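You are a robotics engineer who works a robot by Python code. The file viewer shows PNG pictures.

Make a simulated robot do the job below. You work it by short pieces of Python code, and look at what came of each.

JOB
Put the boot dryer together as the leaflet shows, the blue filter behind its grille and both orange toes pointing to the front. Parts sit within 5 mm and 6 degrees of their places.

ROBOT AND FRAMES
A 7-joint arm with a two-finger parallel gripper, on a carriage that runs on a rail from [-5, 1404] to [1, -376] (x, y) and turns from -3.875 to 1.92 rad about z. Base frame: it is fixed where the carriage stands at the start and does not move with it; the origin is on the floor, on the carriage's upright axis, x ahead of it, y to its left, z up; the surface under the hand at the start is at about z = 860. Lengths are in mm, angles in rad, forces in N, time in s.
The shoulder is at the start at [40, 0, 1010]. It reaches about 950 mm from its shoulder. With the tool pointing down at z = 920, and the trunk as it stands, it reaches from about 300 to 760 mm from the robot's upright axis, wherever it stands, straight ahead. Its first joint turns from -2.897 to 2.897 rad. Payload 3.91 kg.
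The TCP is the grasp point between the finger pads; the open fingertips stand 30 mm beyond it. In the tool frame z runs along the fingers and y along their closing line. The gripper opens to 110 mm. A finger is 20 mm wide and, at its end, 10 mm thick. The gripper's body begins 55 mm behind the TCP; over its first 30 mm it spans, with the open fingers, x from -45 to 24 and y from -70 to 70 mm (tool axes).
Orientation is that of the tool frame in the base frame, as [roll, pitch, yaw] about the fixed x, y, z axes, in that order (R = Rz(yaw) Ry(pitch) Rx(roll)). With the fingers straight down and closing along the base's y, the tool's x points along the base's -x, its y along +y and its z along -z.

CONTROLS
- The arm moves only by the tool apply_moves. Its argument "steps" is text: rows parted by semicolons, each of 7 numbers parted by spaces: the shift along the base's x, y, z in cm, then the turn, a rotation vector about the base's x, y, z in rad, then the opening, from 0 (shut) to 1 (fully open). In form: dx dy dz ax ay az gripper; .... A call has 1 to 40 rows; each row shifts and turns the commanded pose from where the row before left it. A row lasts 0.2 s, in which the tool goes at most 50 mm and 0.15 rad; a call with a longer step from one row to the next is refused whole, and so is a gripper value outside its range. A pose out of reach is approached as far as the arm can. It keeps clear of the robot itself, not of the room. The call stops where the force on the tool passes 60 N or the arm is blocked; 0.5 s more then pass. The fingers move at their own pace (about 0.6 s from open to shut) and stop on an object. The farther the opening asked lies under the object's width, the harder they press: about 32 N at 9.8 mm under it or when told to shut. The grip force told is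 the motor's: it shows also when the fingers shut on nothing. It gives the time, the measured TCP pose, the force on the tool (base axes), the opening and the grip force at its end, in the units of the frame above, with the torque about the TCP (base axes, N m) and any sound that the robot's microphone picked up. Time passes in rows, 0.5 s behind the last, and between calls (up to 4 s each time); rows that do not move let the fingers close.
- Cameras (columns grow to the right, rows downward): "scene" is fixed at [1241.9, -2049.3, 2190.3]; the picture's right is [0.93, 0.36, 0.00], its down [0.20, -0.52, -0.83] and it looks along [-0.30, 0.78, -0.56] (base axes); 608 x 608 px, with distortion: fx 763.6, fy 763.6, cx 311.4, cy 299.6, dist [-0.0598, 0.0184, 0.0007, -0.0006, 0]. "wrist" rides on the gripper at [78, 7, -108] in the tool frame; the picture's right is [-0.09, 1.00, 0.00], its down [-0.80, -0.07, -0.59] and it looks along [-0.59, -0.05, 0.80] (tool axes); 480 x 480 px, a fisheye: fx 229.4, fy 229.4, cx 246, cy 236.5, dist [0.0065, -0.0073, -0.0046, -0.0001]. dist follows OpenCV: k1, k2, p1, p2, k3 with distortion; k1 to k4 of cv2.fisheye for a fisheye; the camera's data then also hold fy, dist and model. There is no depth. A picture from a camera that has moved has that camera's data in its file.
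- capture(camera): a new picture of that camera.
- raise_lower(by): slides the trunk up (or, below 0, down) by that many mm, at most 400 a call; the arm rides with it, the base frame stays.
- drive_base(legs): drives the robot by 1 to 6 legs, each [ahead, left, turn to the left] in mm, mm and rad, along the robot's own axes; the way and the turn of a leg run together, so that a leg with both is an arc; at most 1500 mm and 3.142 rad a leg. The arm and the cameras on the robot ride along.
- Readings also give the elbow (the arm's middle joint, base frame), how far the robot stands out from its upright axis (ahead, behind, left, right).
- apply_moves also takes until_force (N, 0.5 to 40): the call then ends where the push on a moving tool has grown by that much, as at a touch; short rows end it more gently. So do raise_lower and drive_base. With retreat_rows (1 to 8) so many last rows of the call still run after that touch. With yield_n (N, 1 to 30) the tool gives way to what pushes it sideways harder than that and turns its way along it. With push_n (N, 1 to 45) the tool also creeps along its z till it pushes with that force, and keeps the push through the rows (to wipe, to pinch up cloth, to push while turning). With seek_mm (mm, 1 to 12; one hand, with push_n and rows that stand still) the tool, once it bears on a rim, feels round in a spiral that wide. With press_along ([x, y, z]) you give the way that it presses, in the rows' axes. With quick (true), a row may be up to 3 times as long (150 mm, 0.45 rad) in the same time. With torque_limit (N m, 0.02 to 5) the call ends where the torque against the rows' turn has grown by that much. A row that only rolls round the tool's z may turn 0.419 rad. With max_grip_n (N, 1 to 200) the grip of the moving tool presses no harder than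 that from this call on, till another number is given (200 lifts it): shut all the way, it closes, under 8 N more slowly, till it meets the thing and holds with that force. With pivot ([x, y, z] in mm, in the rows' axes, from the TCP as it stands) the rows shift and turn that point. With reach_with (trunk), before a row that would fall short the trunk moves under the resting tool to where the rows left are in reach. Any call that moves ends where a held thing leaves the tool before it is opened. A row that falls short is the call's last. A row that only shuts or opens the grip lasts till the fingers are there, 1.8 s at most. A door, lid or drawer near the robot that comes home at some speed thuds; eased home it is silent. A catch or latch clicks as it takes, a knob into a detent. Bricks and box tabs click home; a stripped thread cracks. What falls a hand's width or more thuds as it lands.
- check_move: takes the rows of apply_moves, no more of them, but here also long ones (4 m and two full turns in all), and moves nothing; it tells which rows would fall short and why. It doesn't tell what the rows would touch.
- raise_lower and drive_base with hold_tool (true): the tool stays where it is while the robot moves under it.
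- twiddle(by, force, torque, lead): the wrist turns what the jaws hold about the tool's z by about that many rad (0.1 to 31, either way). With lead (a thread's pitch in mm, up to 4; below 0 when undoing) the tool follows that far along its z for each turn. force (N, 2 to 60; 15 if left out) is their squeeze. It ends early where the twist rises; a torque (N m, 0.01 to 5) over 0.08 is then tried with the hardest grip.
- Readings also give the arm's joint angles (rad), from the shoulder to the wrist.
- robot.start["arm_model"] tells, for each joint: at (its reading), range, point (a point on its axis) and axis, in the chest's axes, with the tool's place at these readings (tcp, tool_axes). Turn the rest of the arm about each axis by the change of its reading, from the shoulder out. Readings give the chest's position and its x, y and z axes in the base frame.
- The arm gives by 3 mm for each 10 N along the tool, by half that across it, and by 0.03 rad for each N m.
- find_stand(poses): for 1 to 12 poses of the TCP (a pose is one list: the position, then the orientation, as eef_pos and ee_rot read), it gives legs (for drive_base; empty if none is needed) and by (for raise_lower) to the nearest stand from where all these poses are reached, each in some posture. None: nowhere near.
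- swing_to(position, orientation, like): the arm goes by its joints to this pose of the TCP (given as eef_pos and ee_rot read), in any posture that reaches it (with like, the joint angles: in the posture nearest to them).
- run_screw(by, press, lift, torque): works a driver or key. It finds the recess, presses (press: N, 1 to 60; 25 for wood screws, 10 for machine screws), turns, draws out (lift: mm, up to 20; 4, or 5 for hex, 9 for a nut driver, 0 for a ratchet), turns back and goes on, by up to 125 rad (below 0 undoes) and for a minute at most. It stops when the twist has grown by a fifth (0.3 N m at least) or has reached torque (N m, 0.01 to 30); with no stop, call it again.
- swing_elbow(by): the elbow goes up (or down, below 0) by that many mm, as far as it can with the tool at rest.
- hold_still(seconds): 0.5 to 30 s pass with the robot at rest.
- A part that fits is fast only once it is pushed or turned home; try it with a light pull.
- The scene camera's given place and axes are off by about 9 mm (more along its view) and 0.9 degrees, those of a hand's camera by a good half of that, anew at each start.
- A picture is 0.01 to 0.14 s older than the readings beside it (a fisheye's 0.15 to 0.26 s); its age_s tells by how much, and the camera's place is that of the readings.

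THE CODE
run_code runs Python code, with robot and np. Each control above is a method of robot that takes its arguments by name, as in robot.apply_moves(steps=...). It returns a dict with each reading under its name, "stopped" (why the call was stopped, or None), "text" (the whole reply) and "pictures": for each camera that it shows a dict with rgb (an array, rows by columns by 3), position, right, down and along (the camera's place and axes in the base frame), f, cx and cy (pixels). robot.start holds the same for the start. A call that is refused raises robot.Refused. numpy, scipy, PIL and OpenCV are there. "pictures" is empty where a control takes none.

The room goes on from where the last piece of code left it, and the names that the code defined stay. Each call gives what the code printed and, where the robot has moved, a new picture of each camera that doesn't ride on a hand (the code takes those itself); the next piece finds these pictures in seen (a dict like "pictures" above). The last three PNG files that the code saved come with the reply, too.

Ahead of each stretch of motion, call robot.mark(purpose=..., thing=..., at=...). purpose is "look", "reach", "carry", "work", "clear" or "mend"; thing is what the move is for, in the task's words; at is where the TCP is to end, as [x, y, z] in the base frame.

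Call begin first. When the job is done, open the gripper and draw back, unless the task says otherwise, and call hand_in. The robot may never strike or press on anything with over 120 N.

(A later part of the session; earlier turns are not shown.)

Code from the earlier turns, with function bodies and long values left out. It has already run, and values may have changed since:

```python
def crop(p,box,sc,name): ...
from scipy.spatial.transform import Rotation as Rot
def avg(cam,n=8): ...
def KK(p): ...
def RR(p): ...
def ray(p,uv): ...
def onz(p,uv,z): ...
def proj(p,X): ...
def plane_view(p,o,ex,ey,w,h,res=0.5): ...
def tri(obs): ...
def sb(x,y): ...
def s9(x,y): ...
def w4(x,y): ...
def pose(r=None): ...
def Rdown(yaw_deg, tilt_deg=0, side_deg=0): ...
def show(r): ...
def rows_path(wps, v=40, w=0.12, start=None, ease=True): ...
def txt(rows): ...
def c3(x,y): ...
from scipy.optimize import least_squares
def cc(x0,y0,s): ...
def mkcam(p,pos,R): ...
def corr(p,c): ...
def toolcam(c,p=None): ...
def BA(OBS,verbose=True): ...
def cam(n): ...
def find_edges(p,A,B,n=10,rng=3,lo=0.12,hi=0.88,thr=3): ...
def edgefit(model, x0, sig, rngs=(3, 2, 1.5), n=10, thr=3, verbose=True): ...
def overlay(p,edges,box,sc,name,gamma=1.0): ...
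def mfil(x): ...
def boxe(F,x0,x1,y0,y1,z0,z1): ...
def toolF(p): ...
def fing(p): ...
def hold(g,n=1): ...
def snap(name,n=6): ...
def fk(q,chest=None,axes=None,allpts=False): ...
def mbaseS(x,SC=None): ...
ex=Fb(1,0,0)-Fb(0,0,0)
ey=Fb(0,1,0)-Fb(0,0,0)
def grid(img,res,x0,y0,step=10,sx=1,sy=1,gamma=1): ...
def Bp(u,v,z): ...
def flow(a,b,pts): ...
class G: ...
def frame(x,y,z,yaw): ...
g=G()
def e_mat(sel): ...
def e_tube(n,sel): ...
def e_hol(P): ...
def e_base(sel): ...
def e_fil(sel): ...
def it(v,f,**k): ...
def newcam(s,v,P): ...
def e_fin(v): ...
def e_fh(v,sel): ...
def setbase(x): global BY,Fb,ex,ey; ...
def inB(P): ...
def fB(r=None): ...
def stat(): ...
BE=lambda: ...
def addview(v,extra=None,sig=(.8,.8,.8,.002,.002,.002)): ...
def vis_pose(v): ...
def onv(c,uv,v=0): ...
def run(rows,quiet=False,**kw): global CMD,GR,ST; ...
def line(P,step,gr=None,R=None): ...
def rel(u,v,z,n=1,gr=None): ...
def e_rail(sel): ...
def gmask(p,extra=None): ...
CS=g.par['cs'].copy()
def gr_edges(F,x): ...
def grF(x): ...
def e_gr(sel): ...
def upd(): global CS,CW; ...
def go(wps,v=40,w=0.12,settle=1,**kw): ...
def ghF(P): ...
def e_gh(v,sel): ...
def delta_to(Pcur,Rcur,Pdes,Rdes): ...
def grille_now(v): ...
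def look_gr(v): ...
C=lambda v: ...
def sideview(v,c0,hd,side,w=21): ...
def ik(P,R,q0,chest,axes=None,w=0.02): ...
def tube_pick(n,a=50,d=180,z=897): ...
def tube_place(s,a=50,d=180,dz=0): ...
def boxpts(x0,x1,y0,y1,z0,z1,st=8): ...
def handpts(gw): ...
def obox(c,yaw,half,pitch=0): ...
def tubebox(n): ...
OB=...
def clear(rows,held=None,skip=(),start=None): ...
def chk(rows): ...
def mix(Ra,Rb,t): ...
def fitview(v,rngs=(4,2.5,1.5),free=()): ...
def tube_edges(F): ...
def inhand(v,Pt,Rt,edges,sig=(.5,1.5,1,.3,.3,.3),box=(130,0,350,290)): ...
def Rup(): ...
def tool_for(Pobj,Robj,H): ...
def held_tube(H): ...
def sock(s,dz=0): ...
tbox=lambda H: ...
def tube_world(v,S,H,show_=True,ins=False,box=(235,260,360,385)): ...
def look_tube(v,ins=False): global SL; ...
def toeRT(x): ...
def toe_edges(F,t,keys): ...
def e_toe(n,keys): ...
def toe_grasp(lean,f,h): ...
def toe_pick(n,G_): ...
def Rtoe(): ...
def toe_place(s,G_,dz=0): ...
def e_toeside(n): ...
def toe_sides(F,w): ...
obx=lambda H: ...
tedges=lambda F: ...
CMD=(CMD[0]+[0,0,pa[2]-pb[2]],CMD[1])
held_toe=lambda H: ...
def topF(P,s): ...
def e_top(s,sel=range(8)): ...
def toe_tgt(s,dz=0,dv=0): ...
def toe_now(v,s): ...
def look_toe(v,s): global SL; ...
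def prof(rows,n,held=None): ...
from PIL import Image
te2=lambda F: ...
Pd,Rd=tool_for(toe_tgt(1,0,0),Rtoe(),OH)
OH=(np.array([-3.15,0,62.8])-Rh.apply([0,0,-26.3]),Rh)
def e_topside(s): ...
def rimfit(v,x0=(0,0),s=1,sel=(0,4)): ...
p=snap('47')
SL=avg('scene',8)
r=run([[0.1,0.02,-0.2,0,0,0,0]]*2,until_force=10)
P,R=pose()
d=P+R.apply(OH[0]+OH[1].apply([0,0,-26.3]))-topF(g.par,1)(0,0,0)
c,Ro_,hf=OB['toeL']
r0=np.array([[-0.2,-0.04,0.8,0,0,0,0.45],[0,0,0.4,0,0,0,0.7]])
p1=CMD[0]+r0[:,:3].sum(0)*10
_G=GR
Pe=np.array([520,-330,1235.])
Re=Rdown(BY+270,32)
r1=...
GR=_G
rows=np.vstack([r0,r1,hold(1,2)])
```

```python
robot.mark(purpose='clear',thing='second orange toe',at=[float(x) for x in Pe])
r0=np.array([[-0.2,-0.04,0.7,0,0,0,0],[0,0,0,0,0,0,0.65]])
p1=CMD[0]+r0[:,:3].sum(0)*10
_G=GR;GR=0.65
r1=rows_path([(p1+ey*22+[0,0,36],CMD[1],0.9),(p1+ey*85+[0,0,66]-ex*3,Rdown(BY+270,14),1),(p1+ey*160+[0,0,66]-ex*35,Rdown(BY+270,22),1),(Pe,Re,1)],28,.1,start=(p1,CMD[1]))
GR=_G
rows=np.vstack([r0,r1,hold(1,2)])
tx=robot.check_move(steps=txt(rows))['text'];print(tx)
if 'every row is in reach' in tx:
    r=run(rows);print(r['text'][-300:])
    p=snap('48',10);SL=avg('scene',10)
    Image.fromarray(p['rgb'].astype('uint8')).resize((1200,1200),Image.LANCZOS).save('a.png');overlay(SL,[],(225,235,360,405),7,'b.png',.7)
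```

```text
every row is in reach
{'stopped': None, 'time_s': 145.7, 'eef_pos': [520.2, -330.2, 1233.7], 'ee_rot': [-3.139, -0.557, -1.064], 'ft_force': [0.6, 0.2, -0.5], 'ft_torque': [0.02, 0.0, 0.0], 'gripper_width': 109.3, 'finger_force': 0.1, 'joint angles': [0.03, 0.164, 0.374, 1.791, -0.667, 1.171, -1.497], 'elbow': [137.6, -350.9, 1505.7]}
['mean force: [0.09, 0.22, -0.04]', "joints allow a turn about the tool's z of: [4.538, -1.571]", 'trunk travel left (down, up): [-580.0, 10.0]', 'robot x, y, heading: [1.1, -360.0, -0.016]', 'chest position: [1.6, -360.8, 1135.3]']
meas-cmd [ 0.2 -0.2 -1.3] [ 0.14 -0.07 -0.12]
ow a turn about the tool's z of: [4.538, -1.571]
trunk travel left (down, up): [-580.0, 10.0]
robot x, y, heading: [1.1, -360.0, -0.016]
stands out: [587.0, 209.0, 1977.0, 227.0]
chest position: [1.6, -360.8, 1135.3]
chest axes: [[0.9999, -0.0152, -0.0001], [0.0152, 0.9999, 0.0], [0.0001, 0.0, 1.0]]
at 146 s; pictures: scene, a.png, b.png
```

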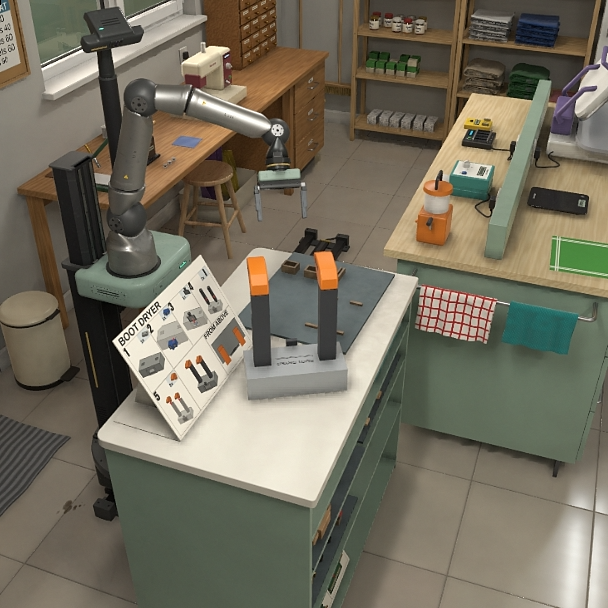

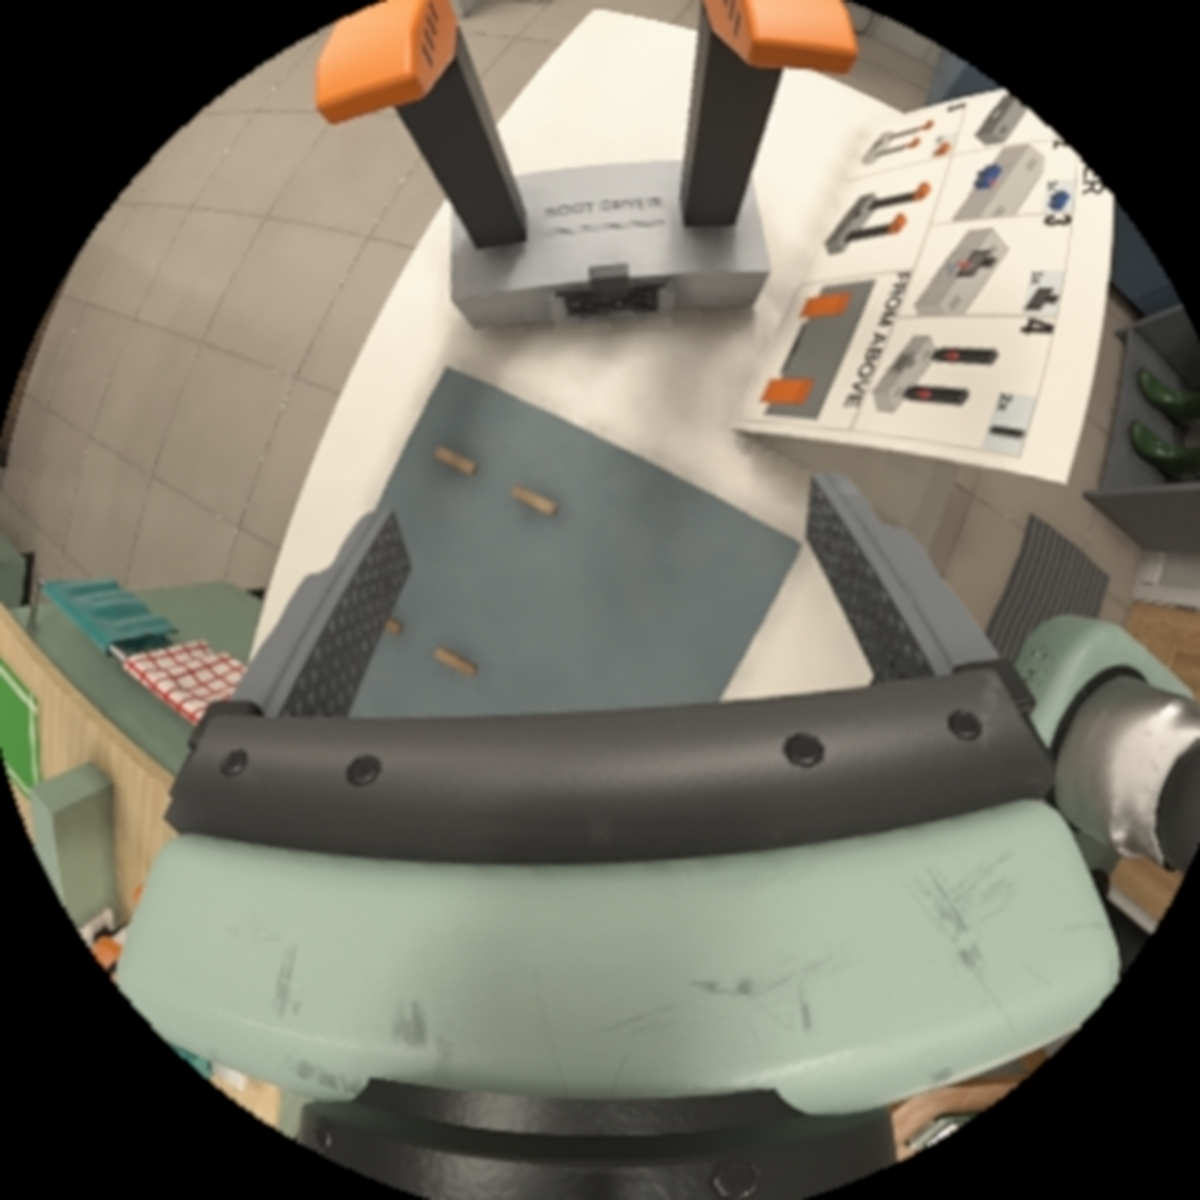

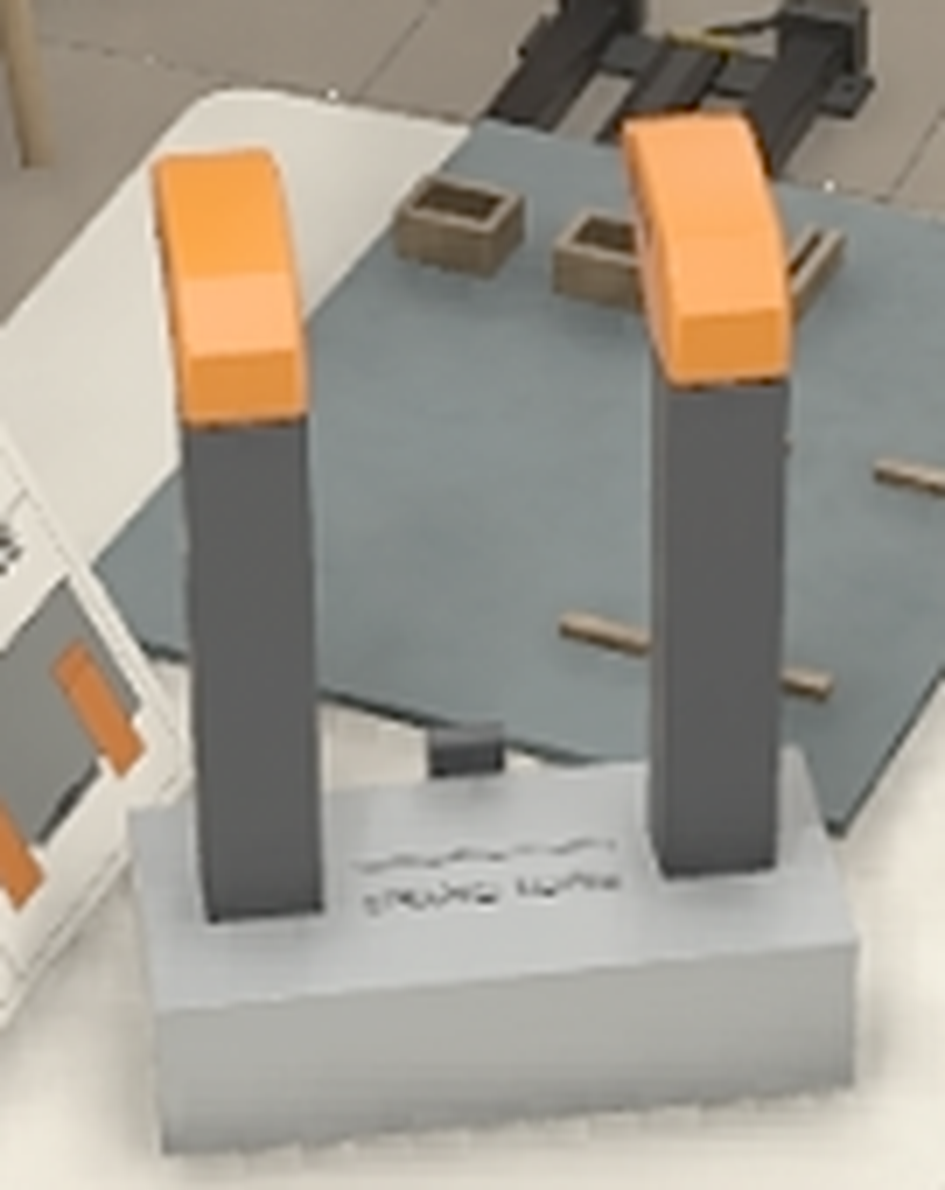

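```python
addview('48',sig=(1.5,1.5,1.5,.003,.003,.003));it('48',e_base([0,1,2,3]));it('48',e_mat([0,1,3]));fitview('48')
cw=dict(g.cam('48',g.par));cw.pop('mask',None)
cs=dict(corr(SL,CS));cs['rgb']=SL['rgb']
EE=[]
for s in(-1,1):
    def m(x,s=s):
        a=topF(g.par,s)(0,0,1.3)+x[0]*ex+x[1]*ey+[0,0,x[2]];b=Rtoe()*Rot.from_rotvec(np.radians(x[3:]))
        F=lambda *q:a+b.apply(q)
        return [(cs,)+e for e in toe_edges(F,g.par['toe'],['heel','rt'])+toe_sides(F,22)]
    x=edgefit(m,np.zeros(6),(3,3,3,3,3,3),rngs=(2,1.5,1.5),thr=1.5);EE+=m(x)
overlay(cs,EE,(225,235,360,320),9,'a.png',.7)
im=np.clip((p['rgb'][40:150,170:320]/255.)**.5*255,0,255).astype('uint8');Image.fromarray(im).resize((1200,880),Image.BICUBIC).save('b.png')
s0=robot.start['pictures']['scene']['rgb']
Image.fromarray(np.hstack([s0,SL['rgb']]).astype('uint8')).save('c.png')
```

```text
48 cost (np.float64(11.394083619766242), 75) vis [ 519.9 -331.7 1234.8] vis-meas [-0.3 -1.5  1.1] [0.05 0.04 0.03]
x [-0.45 -1.54  2.72 -1.17  1.04 -2.91]
sd [1.14 2.76 1.93 1.68 1.53 1.28]
res [(10, 0.06), (10, -0.05), (10, -0.02), (10, 0.05), (10, -0.6), (10, 0.48)]
x [-2.71  2.01  0.15  7.06  0.7   5.17]
sd [1.01 2.7  1.87 1.1  1.53 1.03]
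res [(10, 0.16), (10, -0.14), (10, 0.48), (10, -0.24), (10, -0.05), (10, -0.09)]
at 146 s; pictures: a.png, b.png, c.png
```

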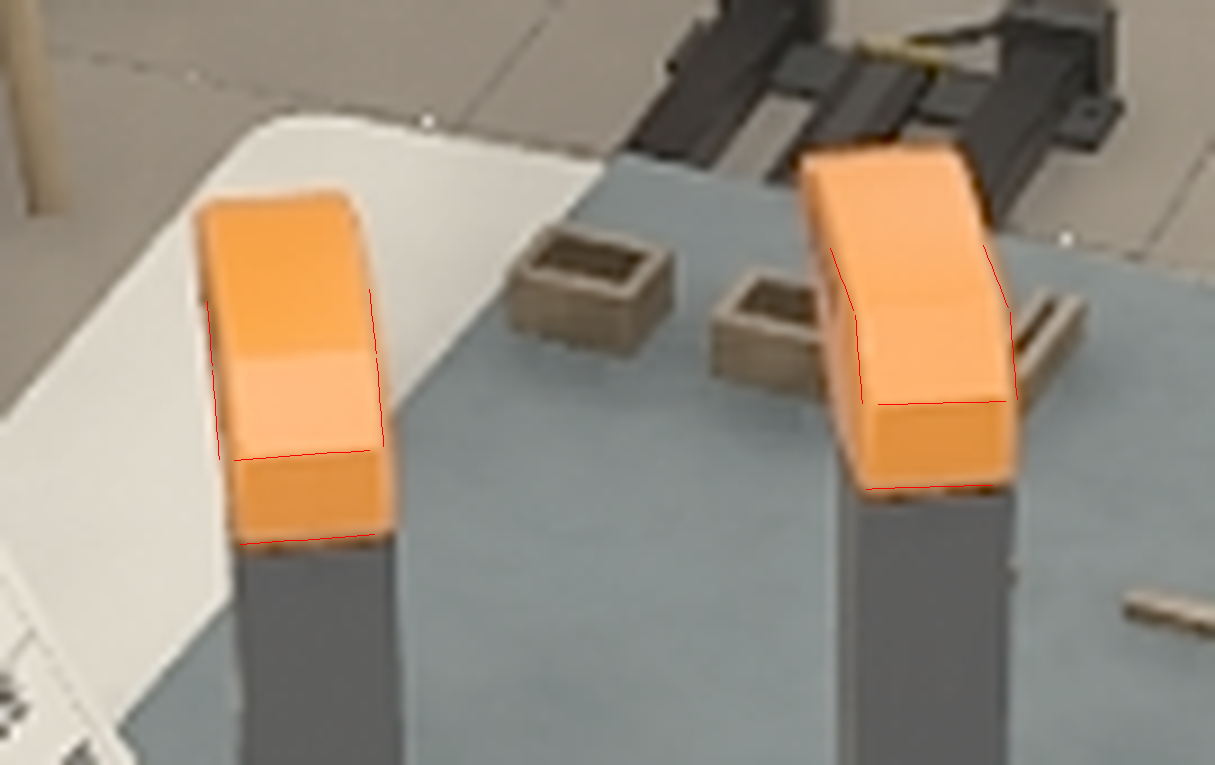

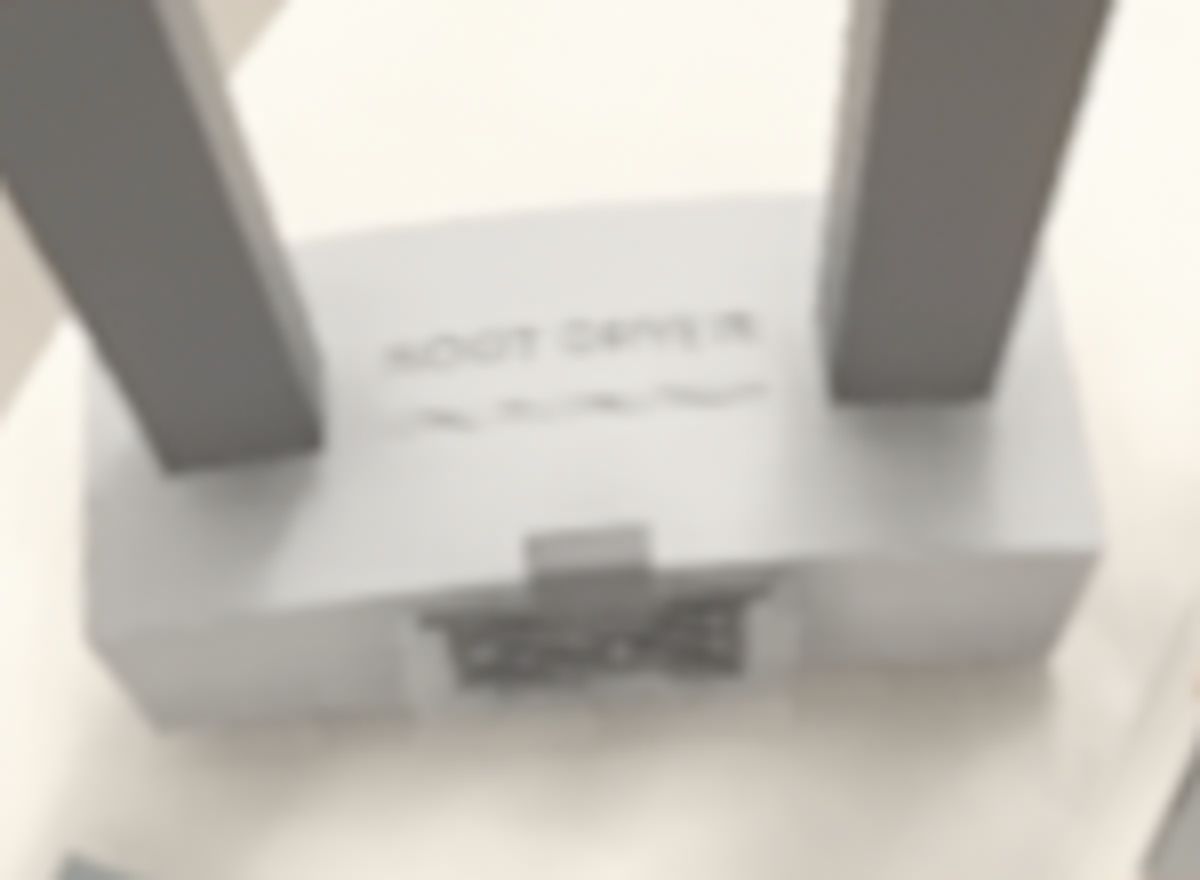

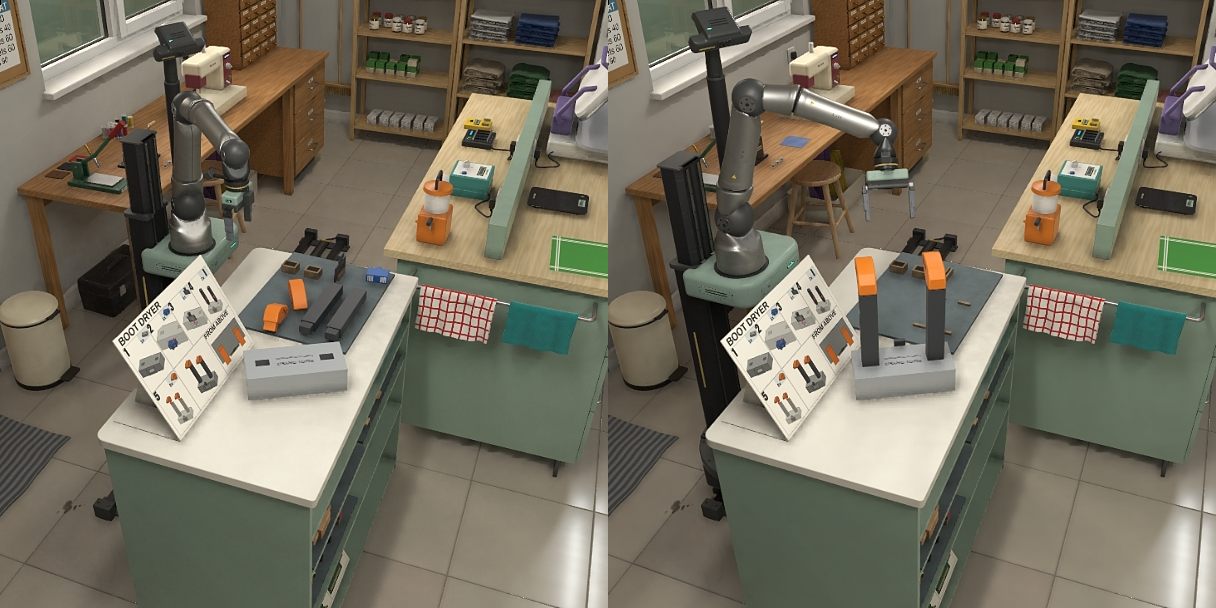

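```python
EW=[];ES=[]
for s in(-1,1):
    def m(x,s=s):
        a=topF(g.par,s)(0,0,1.3)+x[0]*ex+x[1]*ey+[0,0,x[2]];b=Rtoe()*Rot.from_rotvec(np.radians(x[3:]))
        F=lambda *q:a+b.apply(q)
        sd=toe_sides(F,22)
        return [(cs,)+e for e in toe_edges(F,g.par['toe'],['heel','rt','ridge'])+[sd[0],sd[2],(F(-14,-22,3),F(-14,-22,22))]]+[(cw,)+e for e in toe_edges(F,g.par['toe'],['sL' if s>0 else 'sR'])[(0 if s>0 else 8):]]
    x=edgefit(m,np.zeros(6),(4,4,4,5,5,5),rngs=(1.5,1.2,1.2),thr=1.5,n=6)
    ES+=[e for e in m(x) if e[0] is cs];EW+=[e for e in m(x) if e[0] is cw]
overlay(cs,ES,(225,235,360,320),9,'a.png',.7);overlay(cw,EW,(120,0,350,60),6.5,'b.png',.7)
print(g.par['topL'] if 'topL' in g.par else None,g.par['topR'])
```

```text
x [0.23 0.28 1.38 1.2  1.52 0.88]
sd [0.57 2.21 0.78 1.   1.54 0.37]
res [(6, 0.1), (6, -0.03), (6, -0.06), (6, 0.28), (6, -0.13), (6, -0.09), None, None, None, None, (1, 0.45), (3, -0.15), (6, 0.01), None]
x [ 2.24  0.26  1.6  -3.57  0.02  0.18]
sd [0.4  1.79 0.59 0.63 1.32 0.5 ]
res [(6, 0.24), (6, -0.14), (6, -0.01), (6, 0.21), (6, -0.14), (6, 0.27), None, None, None, None, (2, -0.01), (3, 0.29), (6, -0.08), None, (6, 0.23), (6, -0.04), (5, -0.43), (6, 0.16), (6, 0.25), (6, -1.02), (6, -0.16), (6, 0.27)]
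[-0.274  0.708  0.626 -0.194] [ 0.129  1.379  0.119 -0.045]
at 146 s; pictures: a.png, b.png
```

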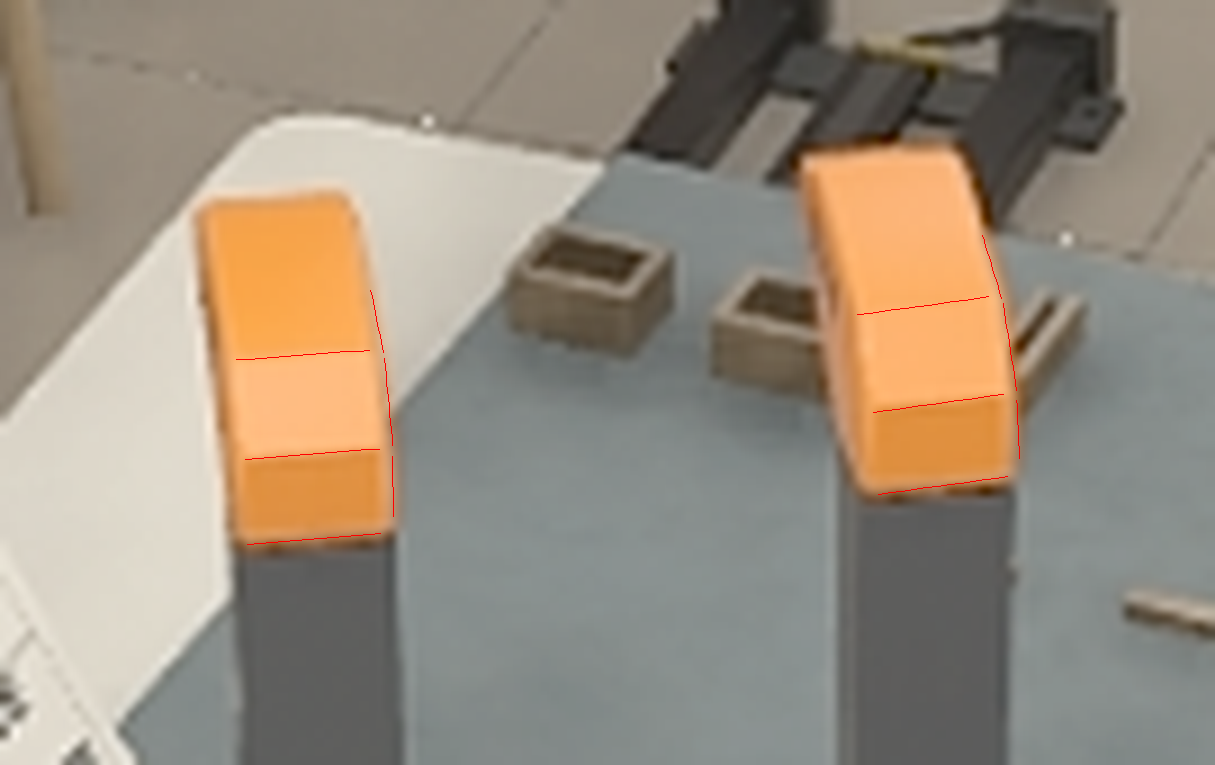

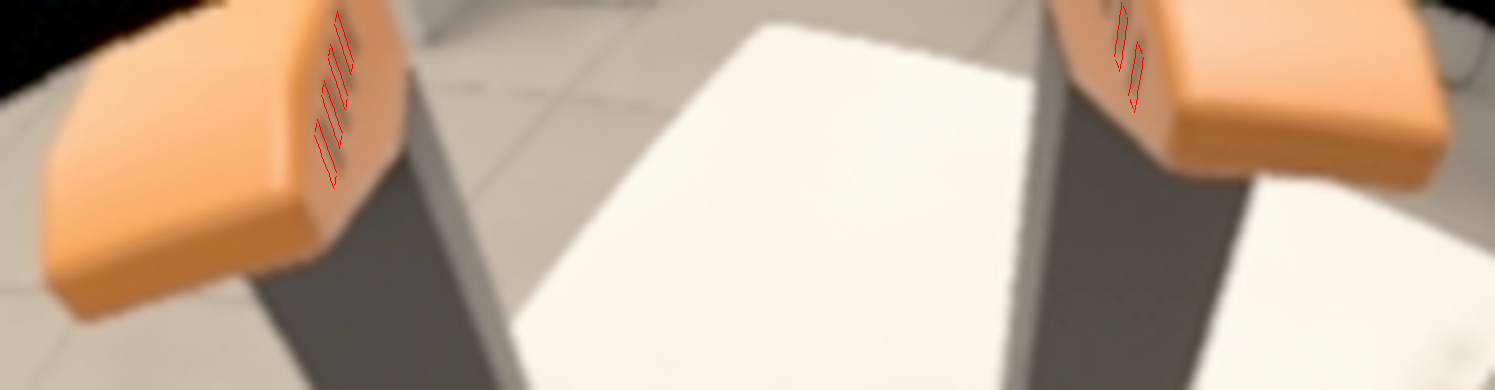

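```python
EW=[];ES=[]
obs={-1:((225+273/9,235+198/9),(120+1318/6.5,116/6.5)),1:((225+881/9,235+151/9),(120+172/6.5,231/6.5))}
for s in(-1,1):
    o=topF(g.par,s)(0,0,0)
    X=least_squares(lambda X:np.r_[proj(cs,X[None])[0]-(np.array(obs[s][0])-.5),proj(cw,X[None])[0]-(np.array(obs[s][1])-.5)],o+ey*85+[0,0,50]);d=X.x-o
    print('nose',s,round(d@ex,1),round(d@ey,1),round(d[2],1),X.fun.round(1))
    def m(x,s=s):
        a=topF(g.par,s)(0,0,1.3)+x[0]*ex+x[1]*ey+[0,0,x[2]];b=Rtoe()*Rot.from_rotvec(np.radians(x[3:]))
        F=lambda *q:a+b.apply(q)
        return [(cs,)+e for e in toe_edges(F,g.par['toe'],['heel','rt','ridge'])]+[(cw,)+e for e in toe_edges(F,g.par['toe'],['sL' if s>0 else 'sR'])[(0 if s>0 else 8):]]
    x=np.array([-0.5*s,0,1.3,0,0,0.])
    ES+=[e for e in m(x) if e[0] is cs];EW+=[e for e in m(x) if e[0] is cw]
overlay(cs,ES,(225,235,360,320),9,'a.png',.7);overlay(cw,EW,(120,0,350,60),6.5,'b.png',.7)
```

```text
nose -1 0.6 84.0 50.7 [-0.2 -0.1 -0.1  0. ]
nose 1 -1.9 81.8 49.5 [-1.4  0.7 -0.6 -0. ]
at 146 s; pictures: a.png, b.png
```

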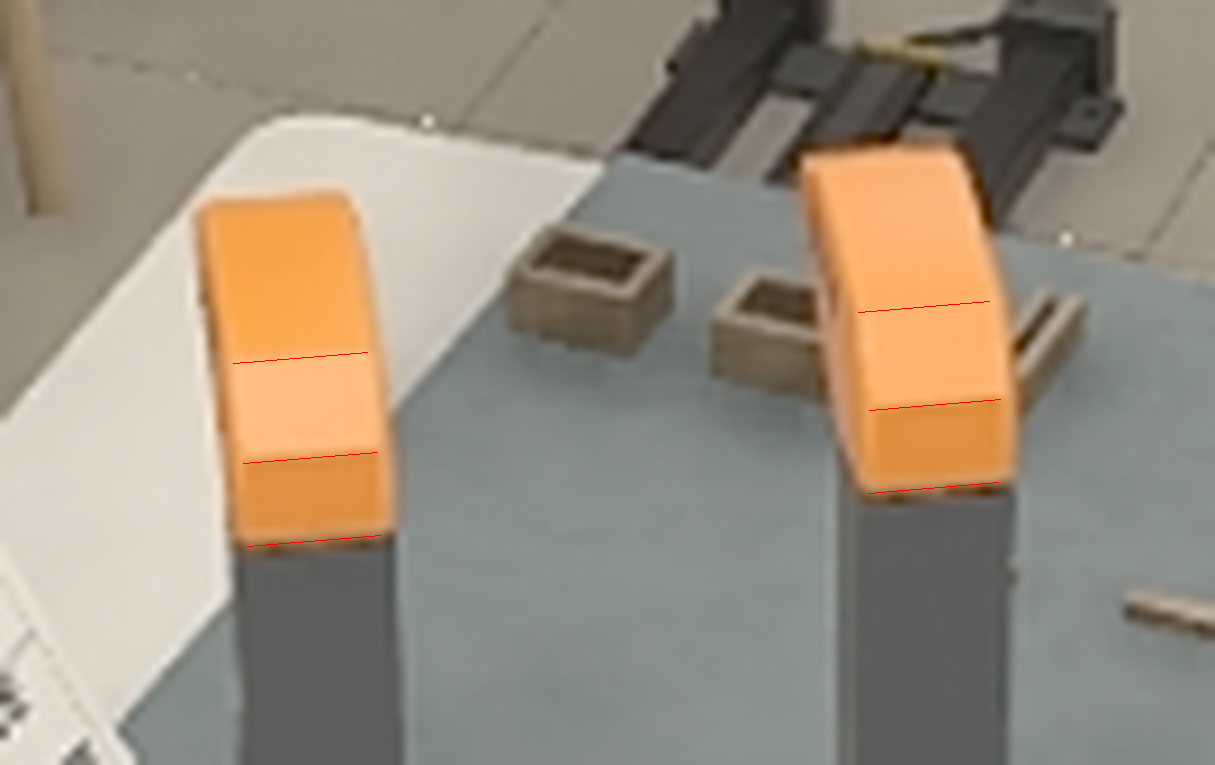

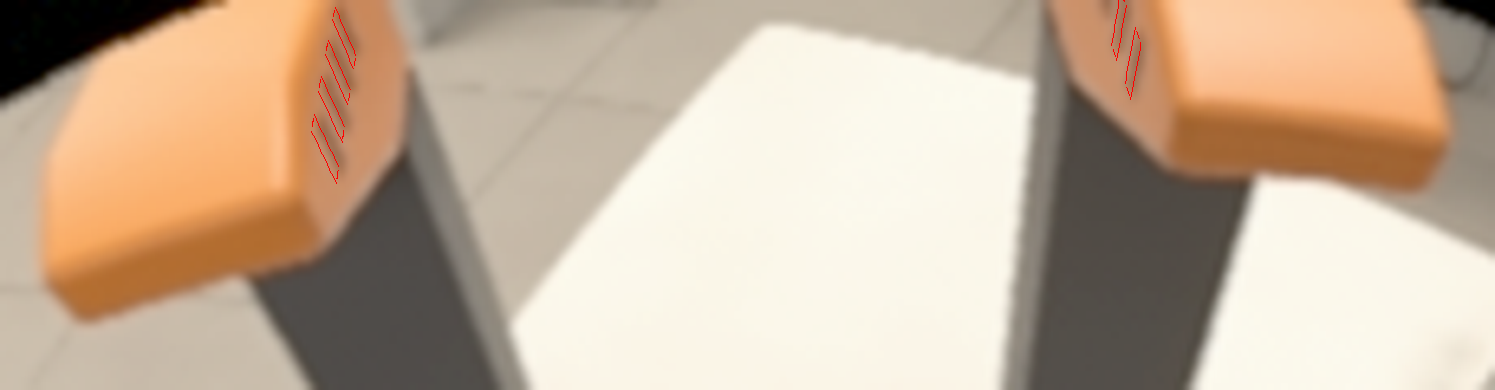

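Request:
hand_in()

```text
Handed in.
```

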